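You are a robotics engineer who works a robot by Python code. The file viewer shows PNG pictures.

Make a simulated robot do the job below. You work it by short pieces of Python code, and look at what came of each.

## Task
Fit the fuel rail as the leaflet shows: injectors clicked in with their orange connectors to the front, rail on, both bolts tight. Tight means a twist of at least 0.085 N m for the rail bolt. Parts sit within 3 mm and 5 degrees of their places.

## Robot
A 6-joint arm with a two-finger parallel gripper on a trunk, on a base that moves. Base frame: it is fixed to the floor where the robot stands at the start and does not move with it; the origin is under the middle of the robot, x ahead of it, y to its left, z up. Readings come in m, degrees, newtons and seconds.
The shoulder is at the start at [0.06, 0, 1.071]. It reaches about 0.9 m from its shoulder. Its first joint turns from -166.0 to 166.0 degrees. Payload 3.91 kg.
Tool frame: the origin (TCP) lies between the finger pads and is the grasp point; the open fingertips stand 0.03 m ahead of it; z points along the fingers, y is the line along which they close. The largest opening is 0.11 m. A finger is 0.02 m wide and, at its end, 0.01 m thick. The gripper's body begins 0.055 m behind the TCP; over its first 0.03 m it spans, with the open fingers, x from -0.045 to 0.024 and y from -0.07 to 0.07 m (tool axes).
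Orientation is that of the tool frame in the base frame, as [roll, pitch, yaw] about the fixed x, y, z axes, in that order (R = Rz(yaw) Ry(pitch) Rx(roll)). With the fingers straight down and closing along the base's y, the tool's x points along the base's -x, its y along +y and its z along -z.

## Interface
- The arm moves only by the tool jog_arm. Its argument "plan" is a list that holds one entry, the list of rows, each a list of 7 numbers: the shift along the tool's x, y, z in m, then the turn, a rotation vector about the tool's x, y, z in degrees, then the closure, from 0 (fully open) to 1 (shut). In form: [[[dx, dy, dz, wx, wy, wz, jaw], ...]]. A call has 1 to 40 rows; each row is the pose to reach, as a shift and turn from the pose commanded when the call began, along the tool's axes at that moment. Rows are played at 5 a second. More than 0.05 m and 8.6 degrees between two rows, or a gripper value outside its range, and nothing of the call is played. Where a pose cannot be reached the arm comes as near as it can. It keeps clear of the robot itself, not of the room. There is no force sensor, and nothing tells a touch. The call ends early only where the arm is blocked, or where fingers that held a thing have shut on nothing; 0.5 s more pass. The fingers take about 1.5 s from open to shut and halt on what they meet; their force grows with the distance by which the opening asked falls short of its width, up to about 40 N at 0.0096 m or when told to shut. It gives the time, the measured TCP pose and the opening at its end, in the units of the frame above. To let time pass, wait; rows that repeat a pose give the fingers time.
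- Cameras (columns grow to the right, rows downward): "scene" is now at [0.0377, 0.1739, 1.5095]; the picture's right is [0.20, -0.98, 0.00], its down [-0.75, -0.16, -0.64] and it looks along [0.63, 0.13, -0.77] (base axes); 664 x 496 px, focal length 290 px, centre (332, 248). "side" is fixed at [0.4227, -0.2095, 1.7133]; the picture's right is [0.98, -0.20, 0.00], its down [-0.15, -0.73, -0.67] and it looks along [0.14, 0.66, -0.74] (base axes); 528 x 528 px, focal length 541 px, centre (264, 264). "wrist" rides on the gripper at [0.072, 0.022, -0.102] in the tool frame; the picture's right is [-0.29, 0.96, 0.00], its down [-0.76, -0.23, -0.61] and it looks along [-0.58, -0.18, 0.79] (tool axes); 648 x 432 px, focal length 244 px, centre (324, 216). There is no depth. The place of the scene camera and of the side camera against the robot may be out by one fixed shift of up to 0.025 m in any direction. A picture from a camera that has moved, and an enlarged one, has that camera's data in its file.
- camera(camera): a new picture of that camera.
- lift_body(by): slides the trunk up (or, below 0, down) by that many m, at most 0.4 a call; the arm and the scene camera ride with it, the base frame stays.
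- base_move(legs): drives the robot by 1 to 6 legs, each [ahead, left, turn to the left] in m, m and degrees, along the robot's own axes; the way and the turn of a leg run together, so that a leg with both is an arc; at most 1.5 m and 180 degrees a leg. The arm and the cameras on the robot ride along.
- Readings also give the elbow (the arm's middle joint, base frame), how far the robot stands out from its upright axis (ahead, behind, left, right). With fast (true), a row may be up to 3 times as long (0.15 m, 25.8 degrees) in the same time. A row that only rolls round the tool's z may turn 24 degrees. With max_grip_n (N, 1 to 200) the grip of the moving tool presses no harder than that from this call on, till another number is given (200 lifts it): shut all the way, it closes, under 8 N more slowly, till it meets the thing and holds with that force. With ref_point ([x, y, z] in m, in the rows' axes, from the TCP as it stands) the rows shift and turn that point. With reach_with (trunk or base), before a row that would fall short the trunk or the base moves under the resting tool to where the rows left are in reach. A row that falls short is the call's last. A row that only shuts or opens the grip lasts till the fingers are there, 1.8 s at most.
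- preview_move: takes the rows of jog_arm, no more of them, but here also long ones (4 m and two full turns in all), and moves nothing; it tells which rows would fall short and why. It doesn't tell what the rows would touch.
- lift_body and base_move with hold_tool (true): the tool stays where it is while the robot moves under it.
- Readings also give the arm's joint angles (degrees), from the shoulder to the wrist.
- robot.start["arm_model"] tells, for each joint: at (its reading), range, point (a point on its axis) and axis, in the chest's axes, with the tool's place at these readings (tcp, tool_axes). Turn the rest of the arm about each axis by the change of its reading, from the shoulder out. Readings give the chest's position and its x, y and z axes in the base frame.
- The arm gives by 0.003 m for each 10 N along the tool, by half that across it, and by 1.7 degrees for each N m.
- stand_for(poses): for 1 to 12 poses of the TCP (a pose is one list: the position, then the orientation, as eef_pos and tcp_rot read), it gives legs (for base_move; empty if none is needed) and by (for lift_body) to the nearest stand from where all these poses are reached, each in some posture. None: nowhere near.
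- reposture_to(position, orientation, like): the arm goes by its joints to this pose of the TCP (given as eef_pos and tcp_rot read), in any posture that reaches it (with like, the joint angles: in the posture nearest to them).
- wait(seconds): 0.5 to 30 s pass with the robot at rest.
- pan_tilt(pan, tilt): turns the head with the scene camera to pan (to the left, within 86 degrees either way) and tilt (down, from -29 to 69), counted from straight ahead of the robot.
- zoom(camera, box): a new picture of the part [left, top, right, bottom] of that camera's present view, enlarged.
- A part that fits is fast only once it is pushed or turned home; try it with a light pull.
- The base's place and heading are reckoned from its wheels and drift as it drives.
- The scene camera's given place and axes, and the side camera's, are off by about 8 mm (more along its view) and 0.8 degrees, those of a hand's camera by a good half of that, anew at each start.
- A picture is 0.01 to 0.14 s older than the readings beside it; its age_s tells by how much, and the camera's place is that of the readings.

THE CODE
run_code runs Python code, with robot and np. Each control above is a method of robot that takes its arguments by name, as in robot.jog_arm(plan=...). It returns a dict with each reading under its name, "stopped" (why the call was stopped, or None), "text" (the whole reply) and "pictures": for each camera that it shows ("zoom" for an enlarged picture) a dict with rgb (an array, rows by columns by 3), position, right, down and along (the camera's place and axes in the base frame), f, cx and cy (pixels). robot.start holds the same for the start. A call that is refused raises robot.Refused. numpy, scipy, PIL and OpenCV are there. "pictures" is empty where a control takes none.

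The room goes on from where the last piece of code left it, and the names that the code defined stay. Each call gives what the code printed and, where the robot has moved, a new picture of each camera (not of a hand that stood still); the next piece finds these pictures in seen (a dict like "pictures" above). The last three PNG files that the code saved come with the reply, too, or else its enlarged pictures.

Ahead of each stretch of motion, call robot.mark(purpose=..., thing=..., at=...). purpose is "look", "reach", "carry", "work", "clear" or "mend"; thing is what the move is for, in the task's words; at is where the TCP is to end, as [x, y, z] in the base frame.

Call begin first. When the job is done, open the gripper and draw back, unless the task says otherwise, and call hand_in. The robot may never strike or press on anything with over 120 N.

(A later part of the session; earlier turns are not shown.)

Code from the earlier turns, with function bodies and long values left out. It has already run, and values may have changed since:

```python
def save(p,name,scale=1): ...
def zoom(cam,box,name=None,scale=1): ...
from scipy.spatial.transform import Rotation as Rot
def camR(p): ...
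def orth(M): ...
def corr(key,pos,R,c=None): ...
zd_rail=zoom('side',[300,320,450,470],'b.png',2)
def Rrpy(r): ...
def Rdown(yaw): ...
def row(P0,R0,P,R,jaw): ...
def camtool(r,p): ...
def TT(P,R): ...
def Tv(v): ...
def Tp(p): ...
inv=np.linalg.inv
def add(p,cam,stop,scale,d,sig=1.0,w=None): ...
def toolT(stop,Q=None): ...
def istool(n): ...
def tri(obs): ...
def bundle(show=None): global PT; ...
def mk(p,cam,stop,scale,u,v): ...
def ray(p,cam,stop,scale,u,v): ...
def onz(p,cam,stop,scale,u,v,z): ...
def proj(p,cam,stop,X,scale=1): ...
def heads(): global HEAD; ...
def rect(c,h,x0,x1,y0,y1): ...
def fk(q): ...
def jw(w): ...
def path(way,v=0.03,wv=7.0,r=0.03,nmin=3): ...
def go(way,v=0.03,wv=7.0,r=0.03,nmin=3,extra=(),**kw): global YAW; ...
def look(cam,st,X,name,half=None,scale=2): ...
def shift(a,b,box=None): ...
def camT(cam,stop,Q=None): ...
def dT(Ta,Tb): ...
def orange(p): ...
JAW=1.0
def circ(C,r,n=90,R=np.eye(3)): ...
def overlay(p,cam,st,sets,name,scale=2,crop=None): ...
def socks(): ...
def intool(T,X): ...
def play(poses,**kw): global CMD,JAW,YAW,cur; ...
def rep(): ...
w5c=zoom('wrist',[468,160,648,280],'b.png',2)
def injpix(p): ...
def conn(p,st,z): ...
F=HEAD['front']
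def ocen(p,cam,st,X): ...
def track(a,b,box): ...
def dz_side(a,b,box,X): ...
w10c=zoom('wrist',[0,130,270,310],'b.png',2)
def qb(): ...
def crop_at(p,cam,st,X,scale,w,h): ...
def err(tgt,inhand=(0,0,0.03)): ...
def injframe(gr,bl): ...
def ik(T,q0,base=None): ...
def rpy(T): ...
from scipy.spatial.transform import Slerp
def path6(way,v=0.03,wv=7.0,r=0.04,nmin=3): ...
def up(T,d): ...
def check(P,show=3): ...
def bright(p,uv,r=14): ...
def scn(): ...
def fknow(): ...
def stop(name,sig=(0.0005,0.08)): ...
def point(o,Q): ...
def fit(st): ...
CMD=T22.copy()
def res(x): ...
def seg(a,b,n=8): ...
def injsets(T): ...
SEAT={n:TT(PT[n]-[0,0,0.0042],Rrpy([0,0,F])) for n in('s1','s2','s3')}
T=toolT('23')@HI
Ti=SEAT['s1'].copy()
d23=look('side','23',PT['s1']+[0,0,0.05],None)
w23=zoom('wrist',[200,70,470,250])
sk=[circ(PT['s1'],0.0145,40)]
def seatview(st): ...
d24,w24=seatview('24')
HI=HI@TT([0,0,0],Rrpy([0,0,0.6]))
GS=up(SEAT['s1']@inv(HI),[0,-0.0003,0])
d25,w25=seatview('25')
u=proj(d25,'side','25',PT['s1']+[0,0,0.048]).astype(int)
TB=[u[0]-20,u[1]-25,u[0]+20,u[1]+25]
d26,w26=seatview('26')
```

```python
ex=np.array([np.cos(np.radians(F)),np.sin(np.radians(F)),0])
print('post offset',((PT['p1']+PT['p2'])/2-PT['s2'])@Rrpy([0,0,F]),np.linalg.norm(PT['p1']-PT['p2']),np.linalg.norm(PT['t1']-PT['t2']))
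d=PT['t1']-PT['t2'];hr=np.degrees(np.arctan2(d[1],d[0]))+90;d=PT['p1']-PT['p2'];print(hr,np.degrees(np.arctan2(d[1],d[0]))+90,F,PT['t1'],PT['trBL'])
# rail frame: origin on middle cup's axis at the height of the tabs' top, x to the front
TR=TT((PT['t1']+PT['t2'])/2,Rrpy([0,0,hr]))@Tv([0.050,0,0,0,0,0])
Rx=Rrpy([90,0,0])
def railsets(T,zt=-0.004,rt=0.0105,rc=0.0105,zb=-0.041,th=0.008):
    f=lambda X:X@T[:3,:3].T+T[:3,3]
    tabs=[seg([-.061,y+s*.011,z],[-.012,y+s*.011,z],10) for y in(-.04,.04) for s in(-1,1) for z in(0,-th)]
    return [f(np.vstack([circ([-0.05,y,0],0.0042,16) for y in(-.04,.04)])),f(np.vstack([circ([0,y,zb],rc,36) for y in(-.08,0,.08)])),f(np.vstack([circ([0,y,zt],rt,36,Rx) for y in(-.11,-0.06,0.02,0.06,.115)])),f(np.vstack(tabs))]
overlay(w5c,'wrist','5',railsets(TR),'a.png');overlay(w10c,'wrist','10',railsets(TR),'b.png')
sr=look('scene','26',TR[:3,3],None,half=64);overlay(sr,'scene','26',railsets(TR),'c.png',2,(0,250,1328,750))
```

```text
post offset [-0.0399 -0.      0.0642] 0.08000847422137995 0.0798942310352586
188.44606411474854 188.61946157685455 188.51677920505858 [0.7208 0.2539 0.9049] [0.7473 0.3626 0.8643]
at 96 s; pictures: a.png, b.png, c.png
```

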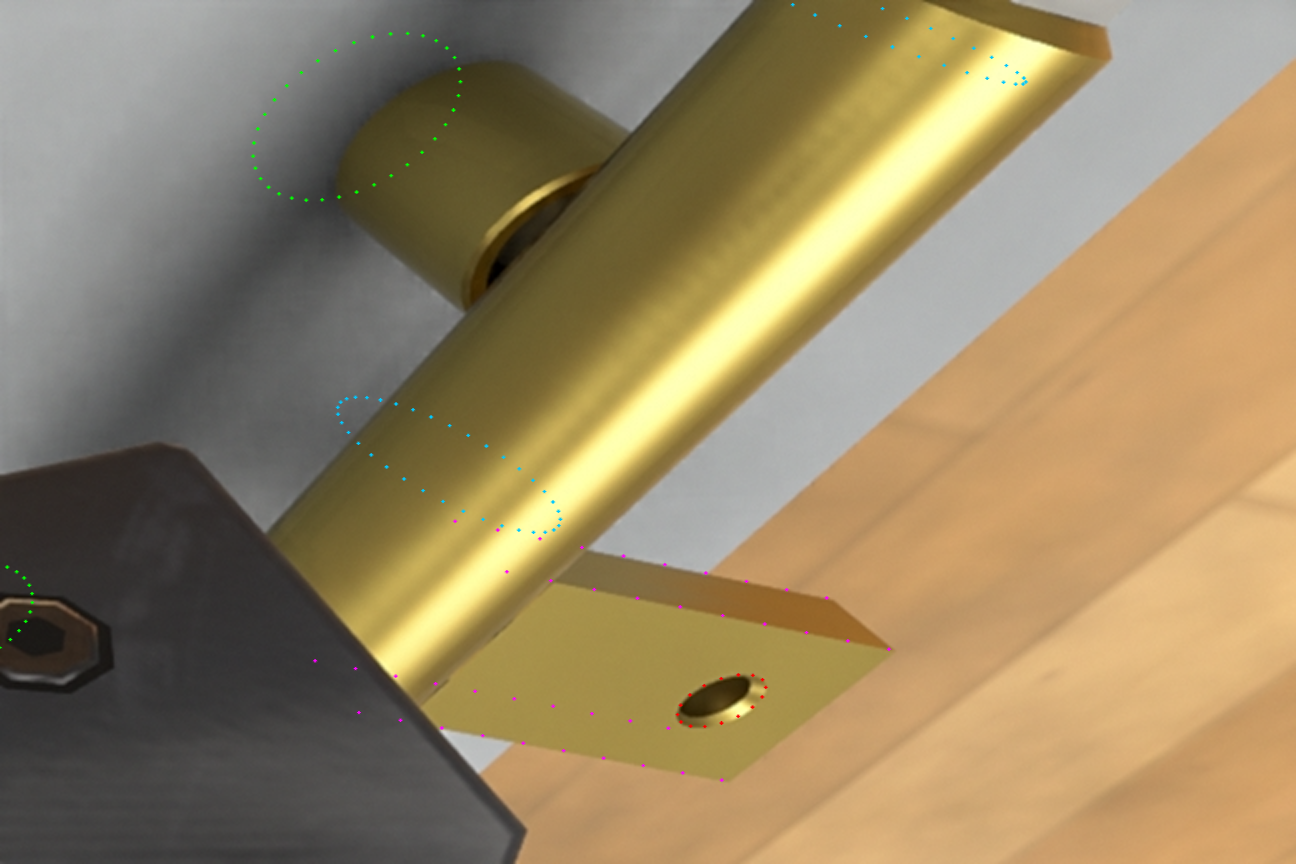

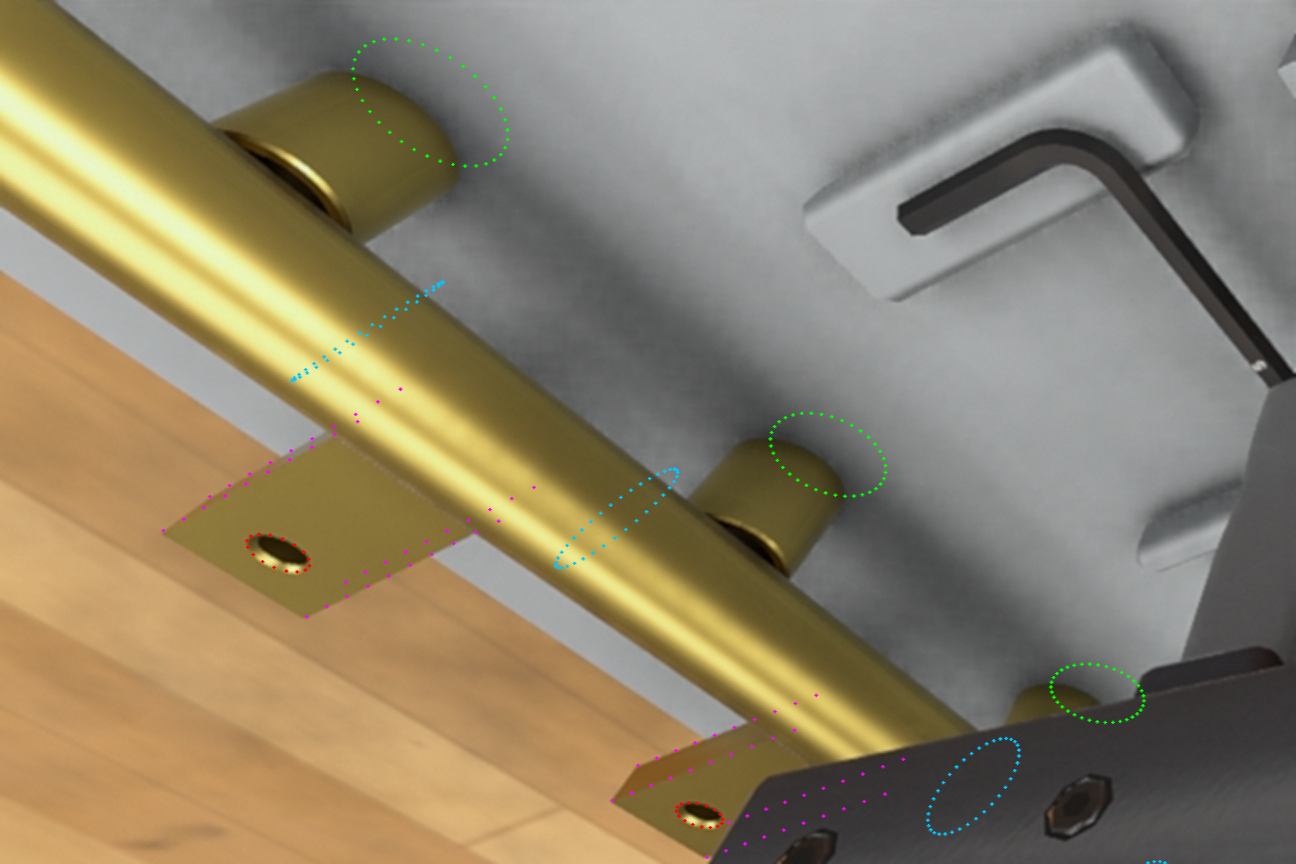

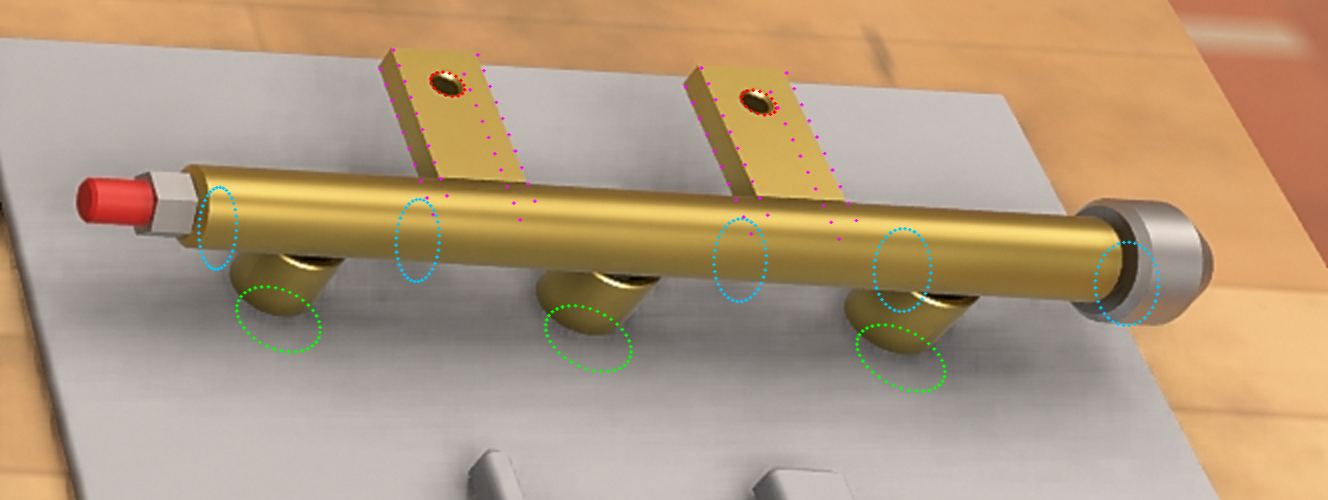

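```python
TR=TT((PT['t1']+PT['t2'])/2,Rrpy([0,0,hr]))@Tv([0.040,0,0,0,0,0])
def railsets(T,zt=-0.008,rt=0.0105,rc=0.0105,zb=-0.0405,th=0.008):
    f=lambda X:X@T[:3,:3].T+T[:3,3]
    tabs=[seg([-.051,y+s*.011,z],[-.012,y+s*.011,z],10) for y in(-.04,.04) for s in(-1,1) for z in(0,-th)]
    return [f(np.vstack([circ([-0.04,y,0],0.0042,16) for y in(-.04,.04)])),f(np.vstack([circ([0,y,zb],rc,36) for y in(-.08,0,.08)])),f(np.vstack([circ([0,y,zt],rt,36,Rx) for y in(-.11,-0.06,0.02,0.06,.115)])),f(np.vstack(tabs))]
overlay(w5c,'wrist','5',railsets(TR),'a.png',1.5);overlay(w10c,'wrist','10',railsets(TR),'b.png',1.5);overlay(zd_rail,'side','1',railsets(TR),'c.png',2,(150,0,900,1056));print(TR)
```

```text
[[-0.9892  0.1469  0.      0.6871]
 [-0.1469 -0.9892  0.      0.2085]
 [ 0.      0.      1.      0.9049]
 [ 0.      0.      0.      1.    ]]
at 96 s; pictures: a.png, b.png, c.png
```

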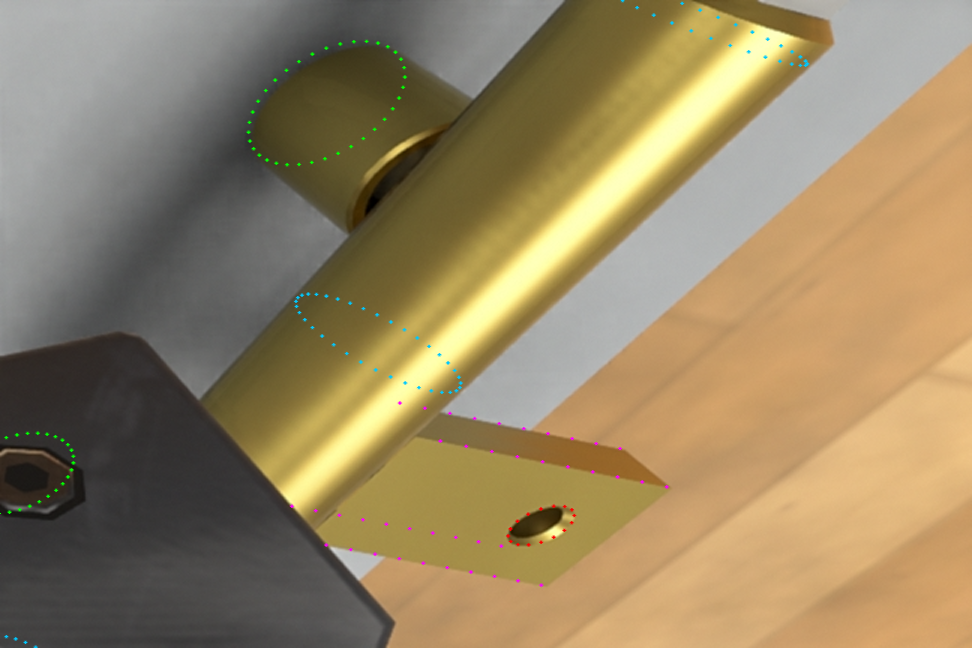

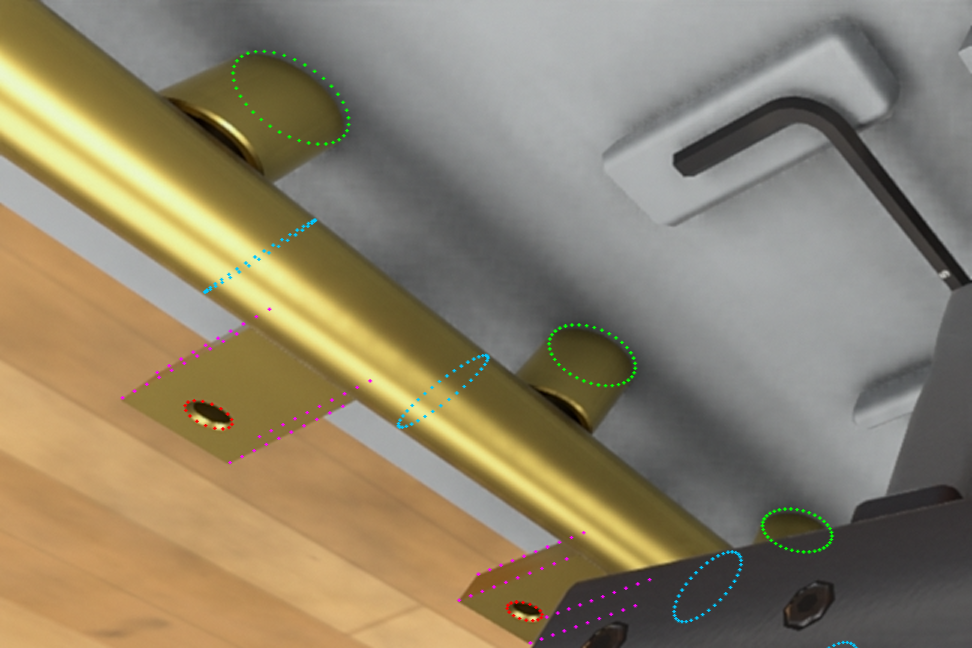

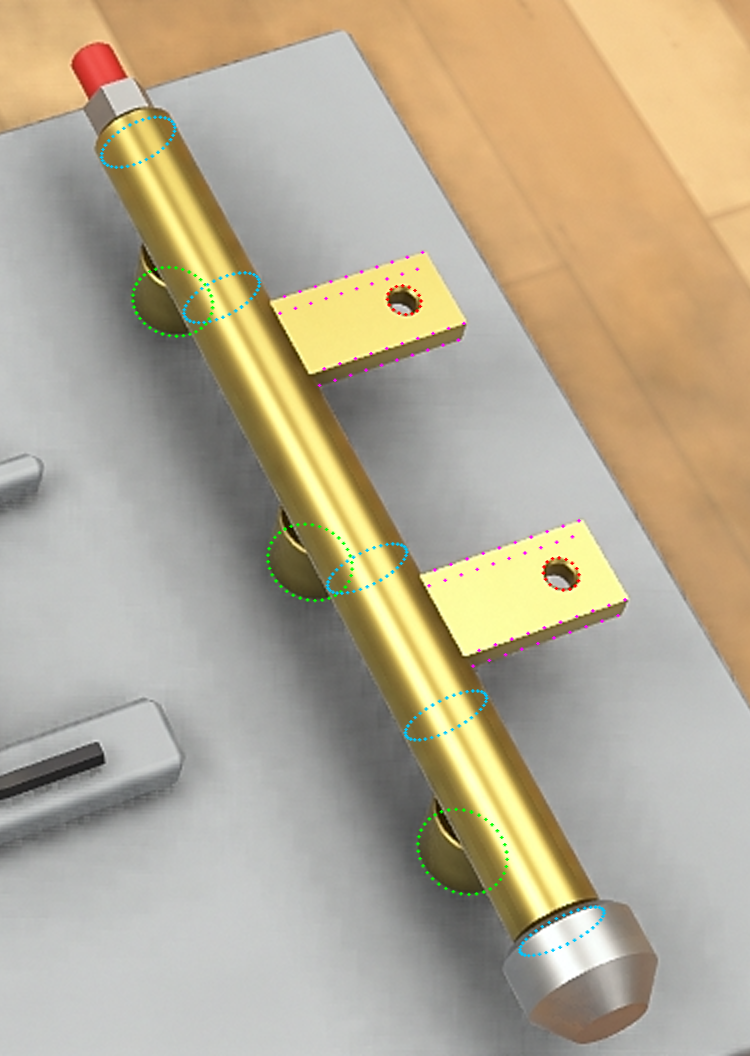

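```python
robot.mark(purpose='clear',thing='injector',at=[0.53,0.675,1.06])
play([(up(GS,0.001),jw(0.046))])
GR=TT(TR[:3,3]+[0,0,-0.003],Rdown(hr-90))
mid=TT([0.60,0.46,1.075],Slerp([0,1],Rot.from_matrix([GS[:3,:3],GR[:3,:3]]))(0.65).as_matrix())
P=path6([(up(GS,[0,0.02,0.035]),JAW),(up(GS,[0,0.01,0.10]),JAW),(mid,JAW),(up(GR,[0,0.0005,0.10]),jw(0.040)),(up(GR,[0,0.0005,0.014]),jw(0.040))],v=0.03,r=0.04)
robot.mark(purpose='reach',thing='fuel rail',at=[float(v) for v in GR[:3,3]])
play(P)
stop('27')
w27=zoom('wrist',[130,0,580,300],'a.png',2);d27=look('side','27',TR[:3,3]+[0,0,0.05],'b.png')
s27=look('scene','27',PT['s2']+[0,0,0.03],None)
overlay(s27,'scene','27',[np.vstack(t) for t in zip(*[injsets(SEAT[n]) for n in SEAT])][:4:3],'c.png',2)
```

```text
t 96.9 cmd [0.5311 0.6547 0.9765] fk-cmd [0.13 0.25 0.64] [-0.09 -0.02  0.03] w 0.0463 q [-44.1, 52.9, 0.0, 67.0, -29.1, 96.0, 143.5]
t 102.3 cmd [0.6871 0.209  0.9159] fk-cmd [-0.14 -0.03  1.37] [-0.08 -0.01 -0.07] w 0.0405 q [21.5, 56.3, 0.0, 59.9, -0.1, 63.7, 61.0]
at 102 s; pictures: scene, wrist, side, a.png, b.png, c.png
```

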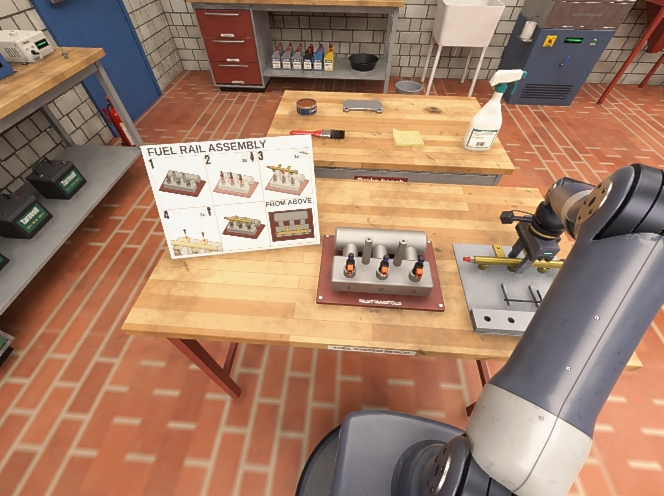

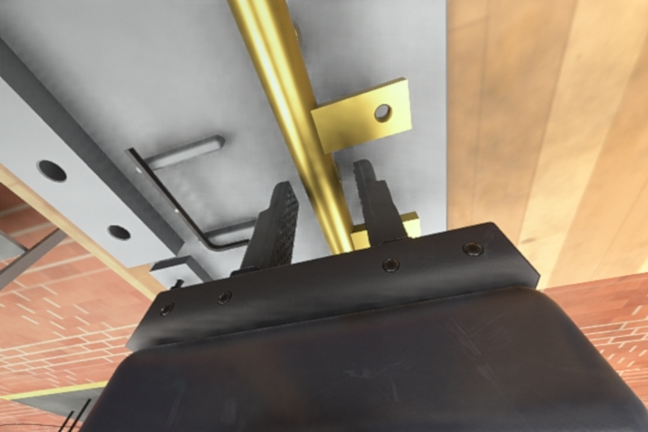

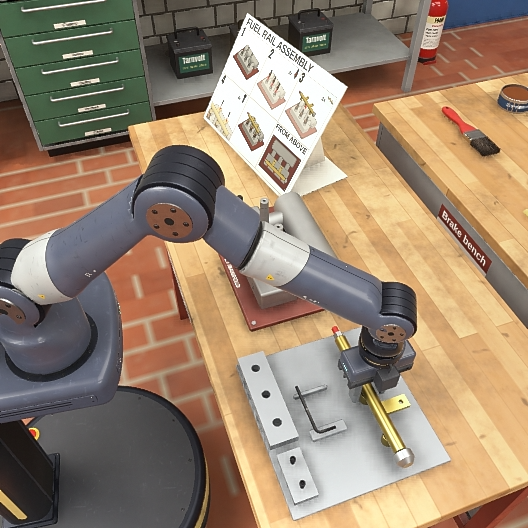

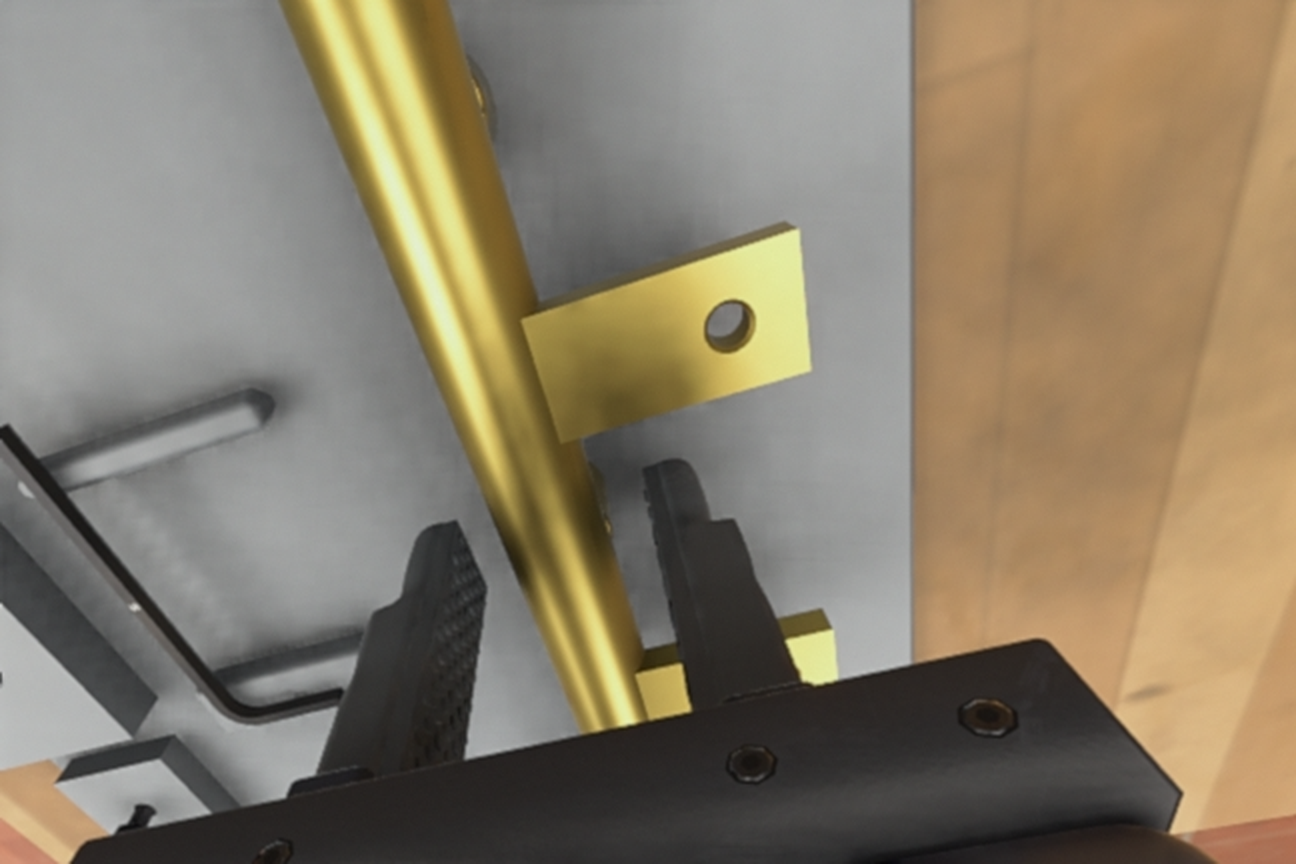

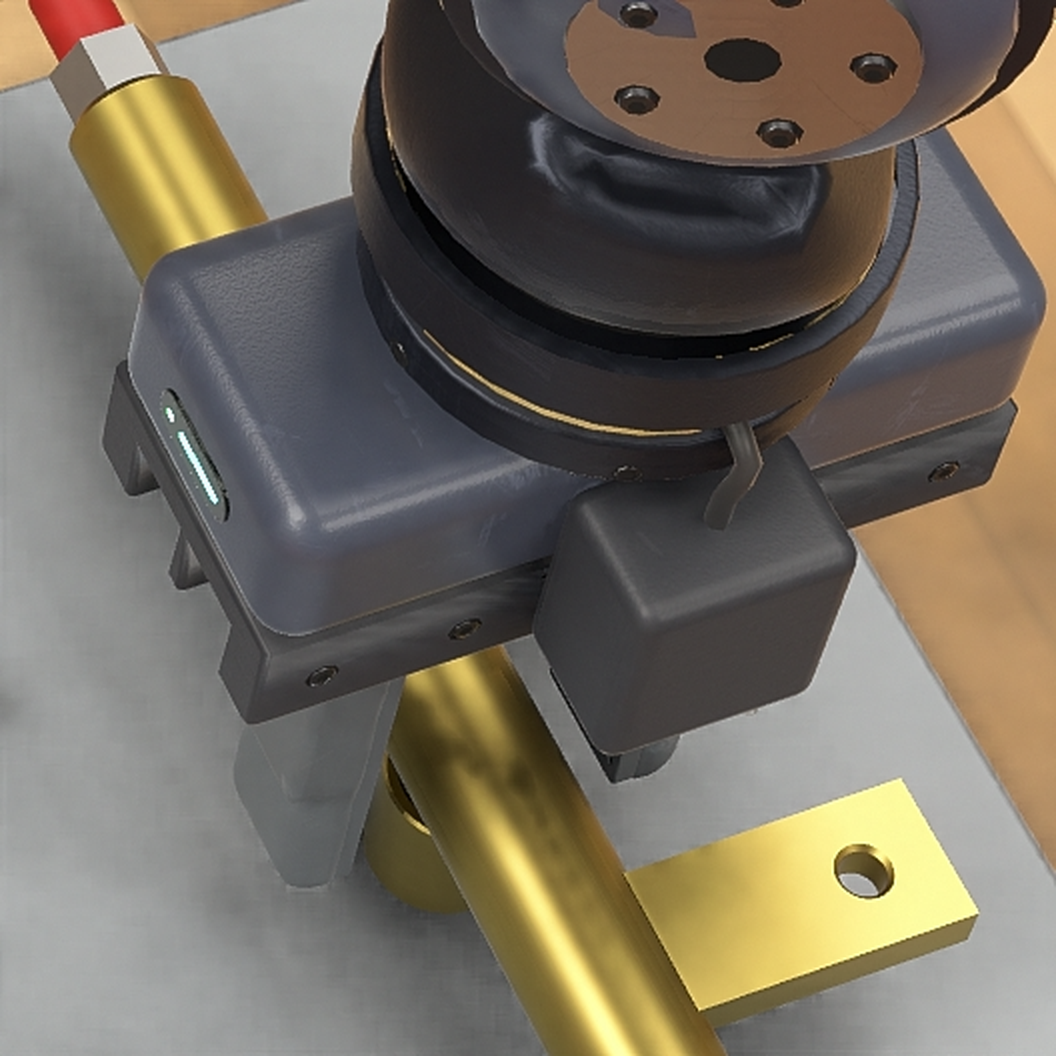

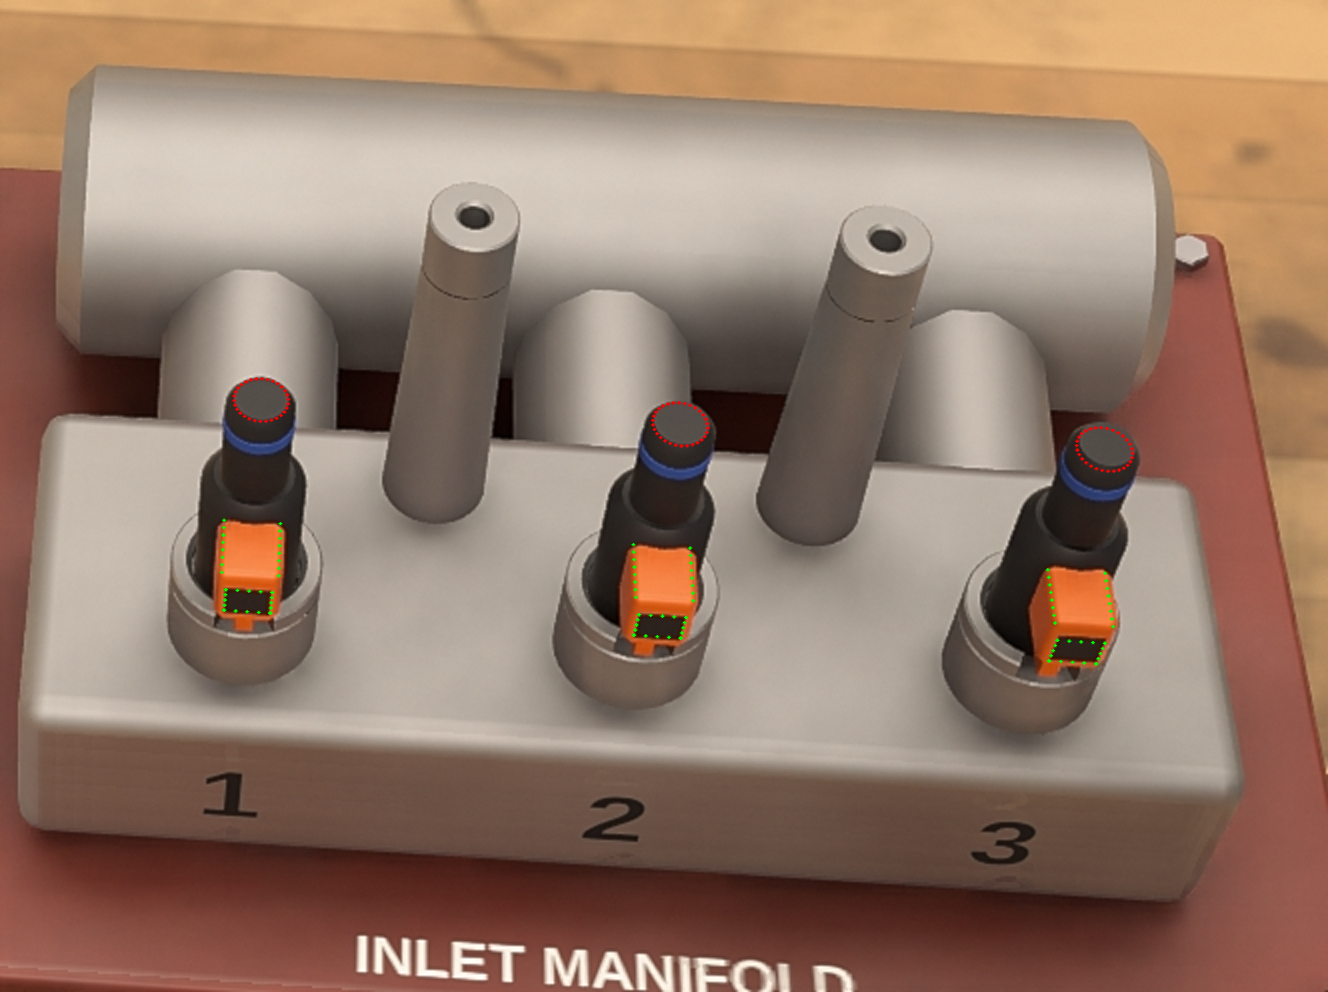

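```python
add(w27,'wrist','27',2,dict(t1=(730,326),iBR=(137,735),bBL=(161,755),bFL=(56,783)))
add(d27,'side','27',2,dict(g5=(944,470),g7=(464,629),g8=(321,677)),1.5)
T=fit('27');e=T[:3,3]-GR[:3,3];print(e*1000)
if np.hypot(*e[:2])<0.0015:
    Gc=up(CMD,[-e[0]*.7,-e[1]*.7,-0.0145])
    play(path6([(Gc,jw(0.036))],nmin=4)+[(Gc,1.0)],max_grip_n=22)
    RB=[230,20,500,200]
    wr0=zoom('wrist',RB,'a.png',1.5)
    SR=TT((PT['p1']+PT['p2'])/2+[0,0,0.008],Rrpy([0,0,188.55]))@Tv([0.040,0,0,0,0,0])
    robot.mark(purpose='carry',thing='fuel rail',at=[float(v) for v in SR[:3,3]])
    play(path6([(up(Gc,0.02),1.0)],v=0.008))
    stop('28');wr1=zoom('wrist',RB,'b.png',1.5)
    s28=look('scene','28',TR[:3,3]+[0,0,0.02],'c.png',half=64)
```

```text
res [ 1.6 -2.  -2.8  1.7  0.7  1.7 -0.2 -1.5 -0.   0.5  0.5 -1.1  0.4 -1.9  1.4 -1.4 -0.2  0.6  0.8  0.3]
tool-fk (array([-0.81,  0.59,  0.09]), array([ 0.05,  0.05, -0.03])) tool-cmd (array([-0.95,  0.56,  1.45]), array([-0.03,  0.04, -0.1 ]))
[-0.9451  1.0586 15.4536]
t 104.4 cmd [0.6877 0.2083 0.9014] fk-cmd [ 0.03 -0.23  0.81] [ 0.   -0.04 -0.01] w 0.0218 q [21.6, 57.8, 0.0, 59.9, 0.0, 62.2, 60.8]
t 106.5 cmd [0.6877 0.2083 0.9214] fk-cmd [1.49 0.58 0.8 ] [0.13 0.03 0.05] w 0.0218 q [21.5, 56.2, 0.0, 59.1, 0.1, 64.7, 60.8]
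at 106 s; pictures: scene, wrist, side, a.png, b.png, c.png
```

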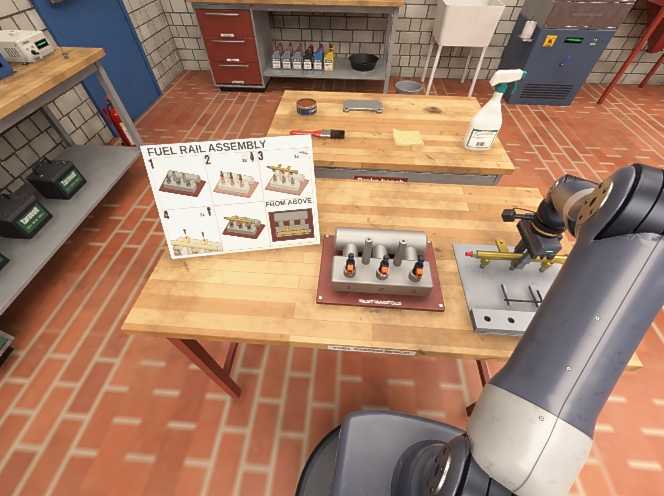

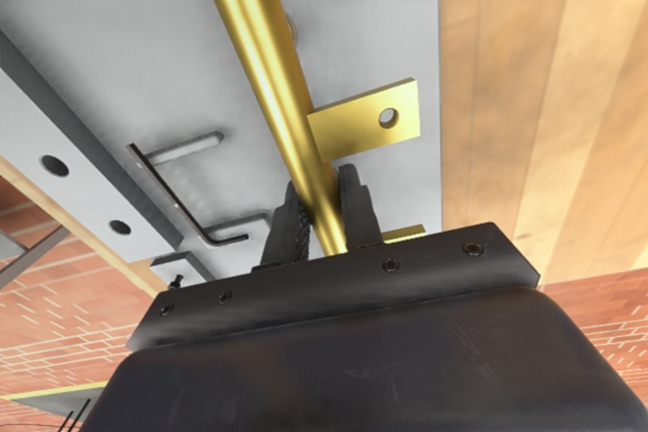

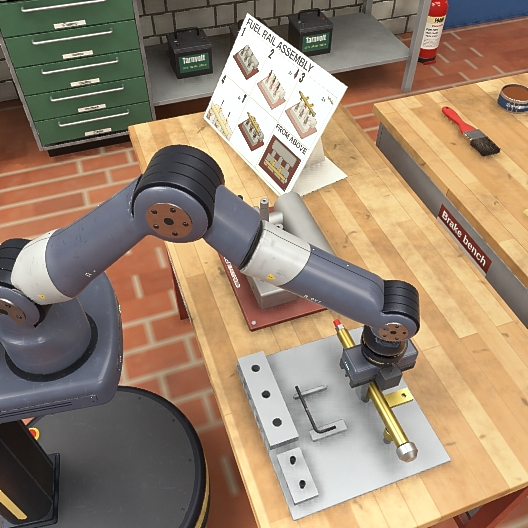

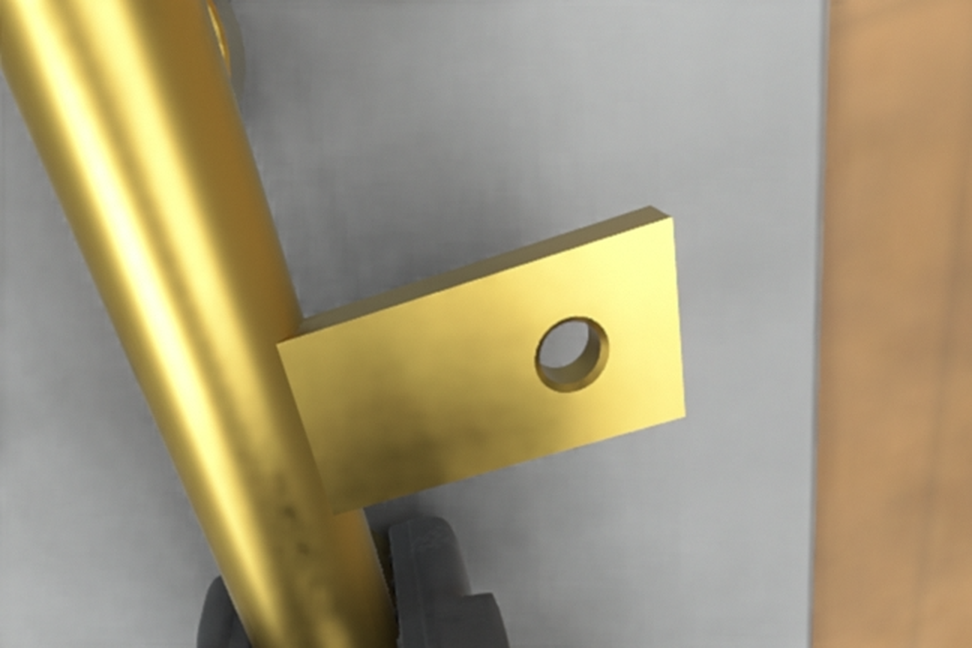

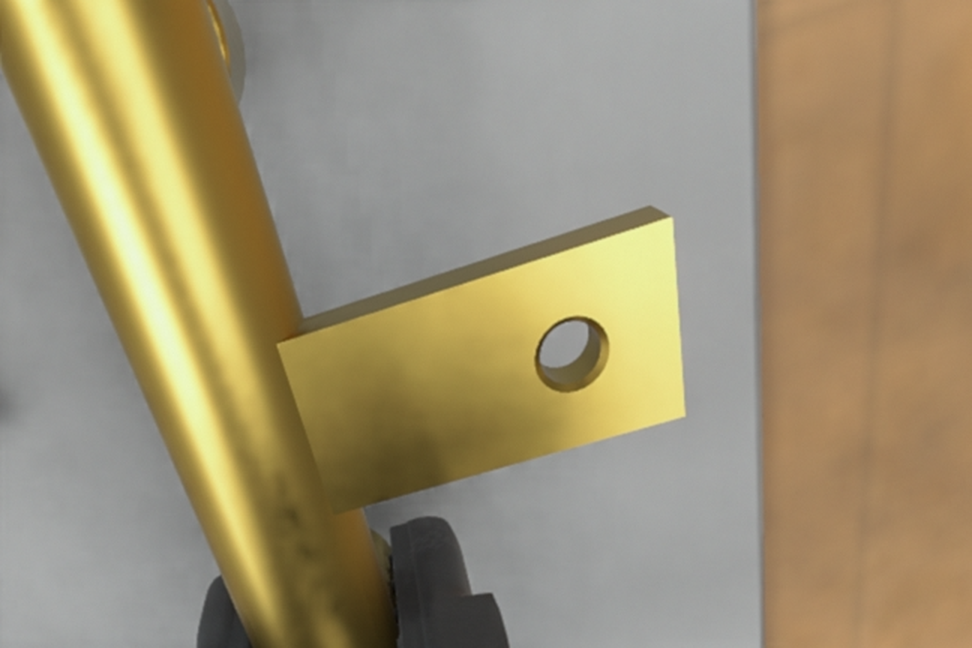

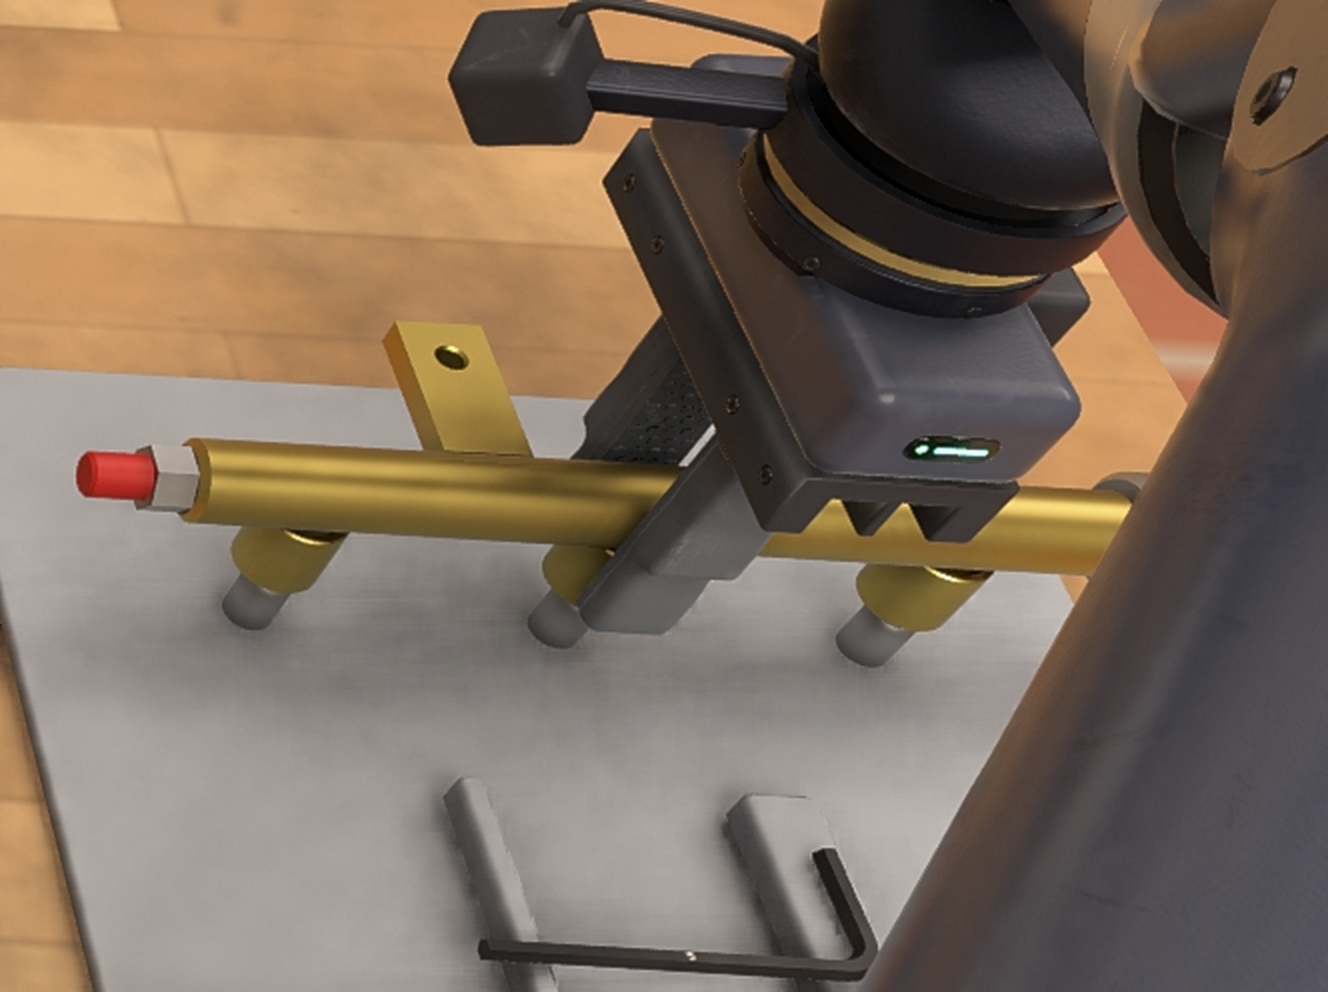

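```python
GSR=TT(SR[:3,3]+[0,0,-0.0027],Rdown(188.55-90))
play(path6([(up(CMD,0.05),1.0),(TT([0.66,0.24,1.062],CMD[:3,:3]),1.0),(up(GSR,0.055),1.0),(up(GSR,0.026),1.0)],v=0.02,r=0.035))
stop('29');wr2=zoom('wrist',[180,0,540,240],'a.png',2);print(track(wr1,zoom('wrist',RB),[340,195,420,275]))
s29=look('scene','29',SR[:3,3]+[0,0,0.0],'b.png',half=64);d29=look('side','29',SR[:3,3]+[0.015,-0.03,0.02],'c.png',half=50)
```

```text
t 112.8 cmd [0.5487 0.5564 1.0381] fk-cmd [-0.09 -0.49  0.38] [ 0.08  0.06 -0.16] w 0.0218 q [-18.8, 25.9, 0.0, 88.9, 0.1, 65.2, 101.2]
(array([ 0.0499, -0.0447]), np.float32(0.97107))
at 113 s; pictures: scene, wrist, side, a.png, b.png, c.png
```

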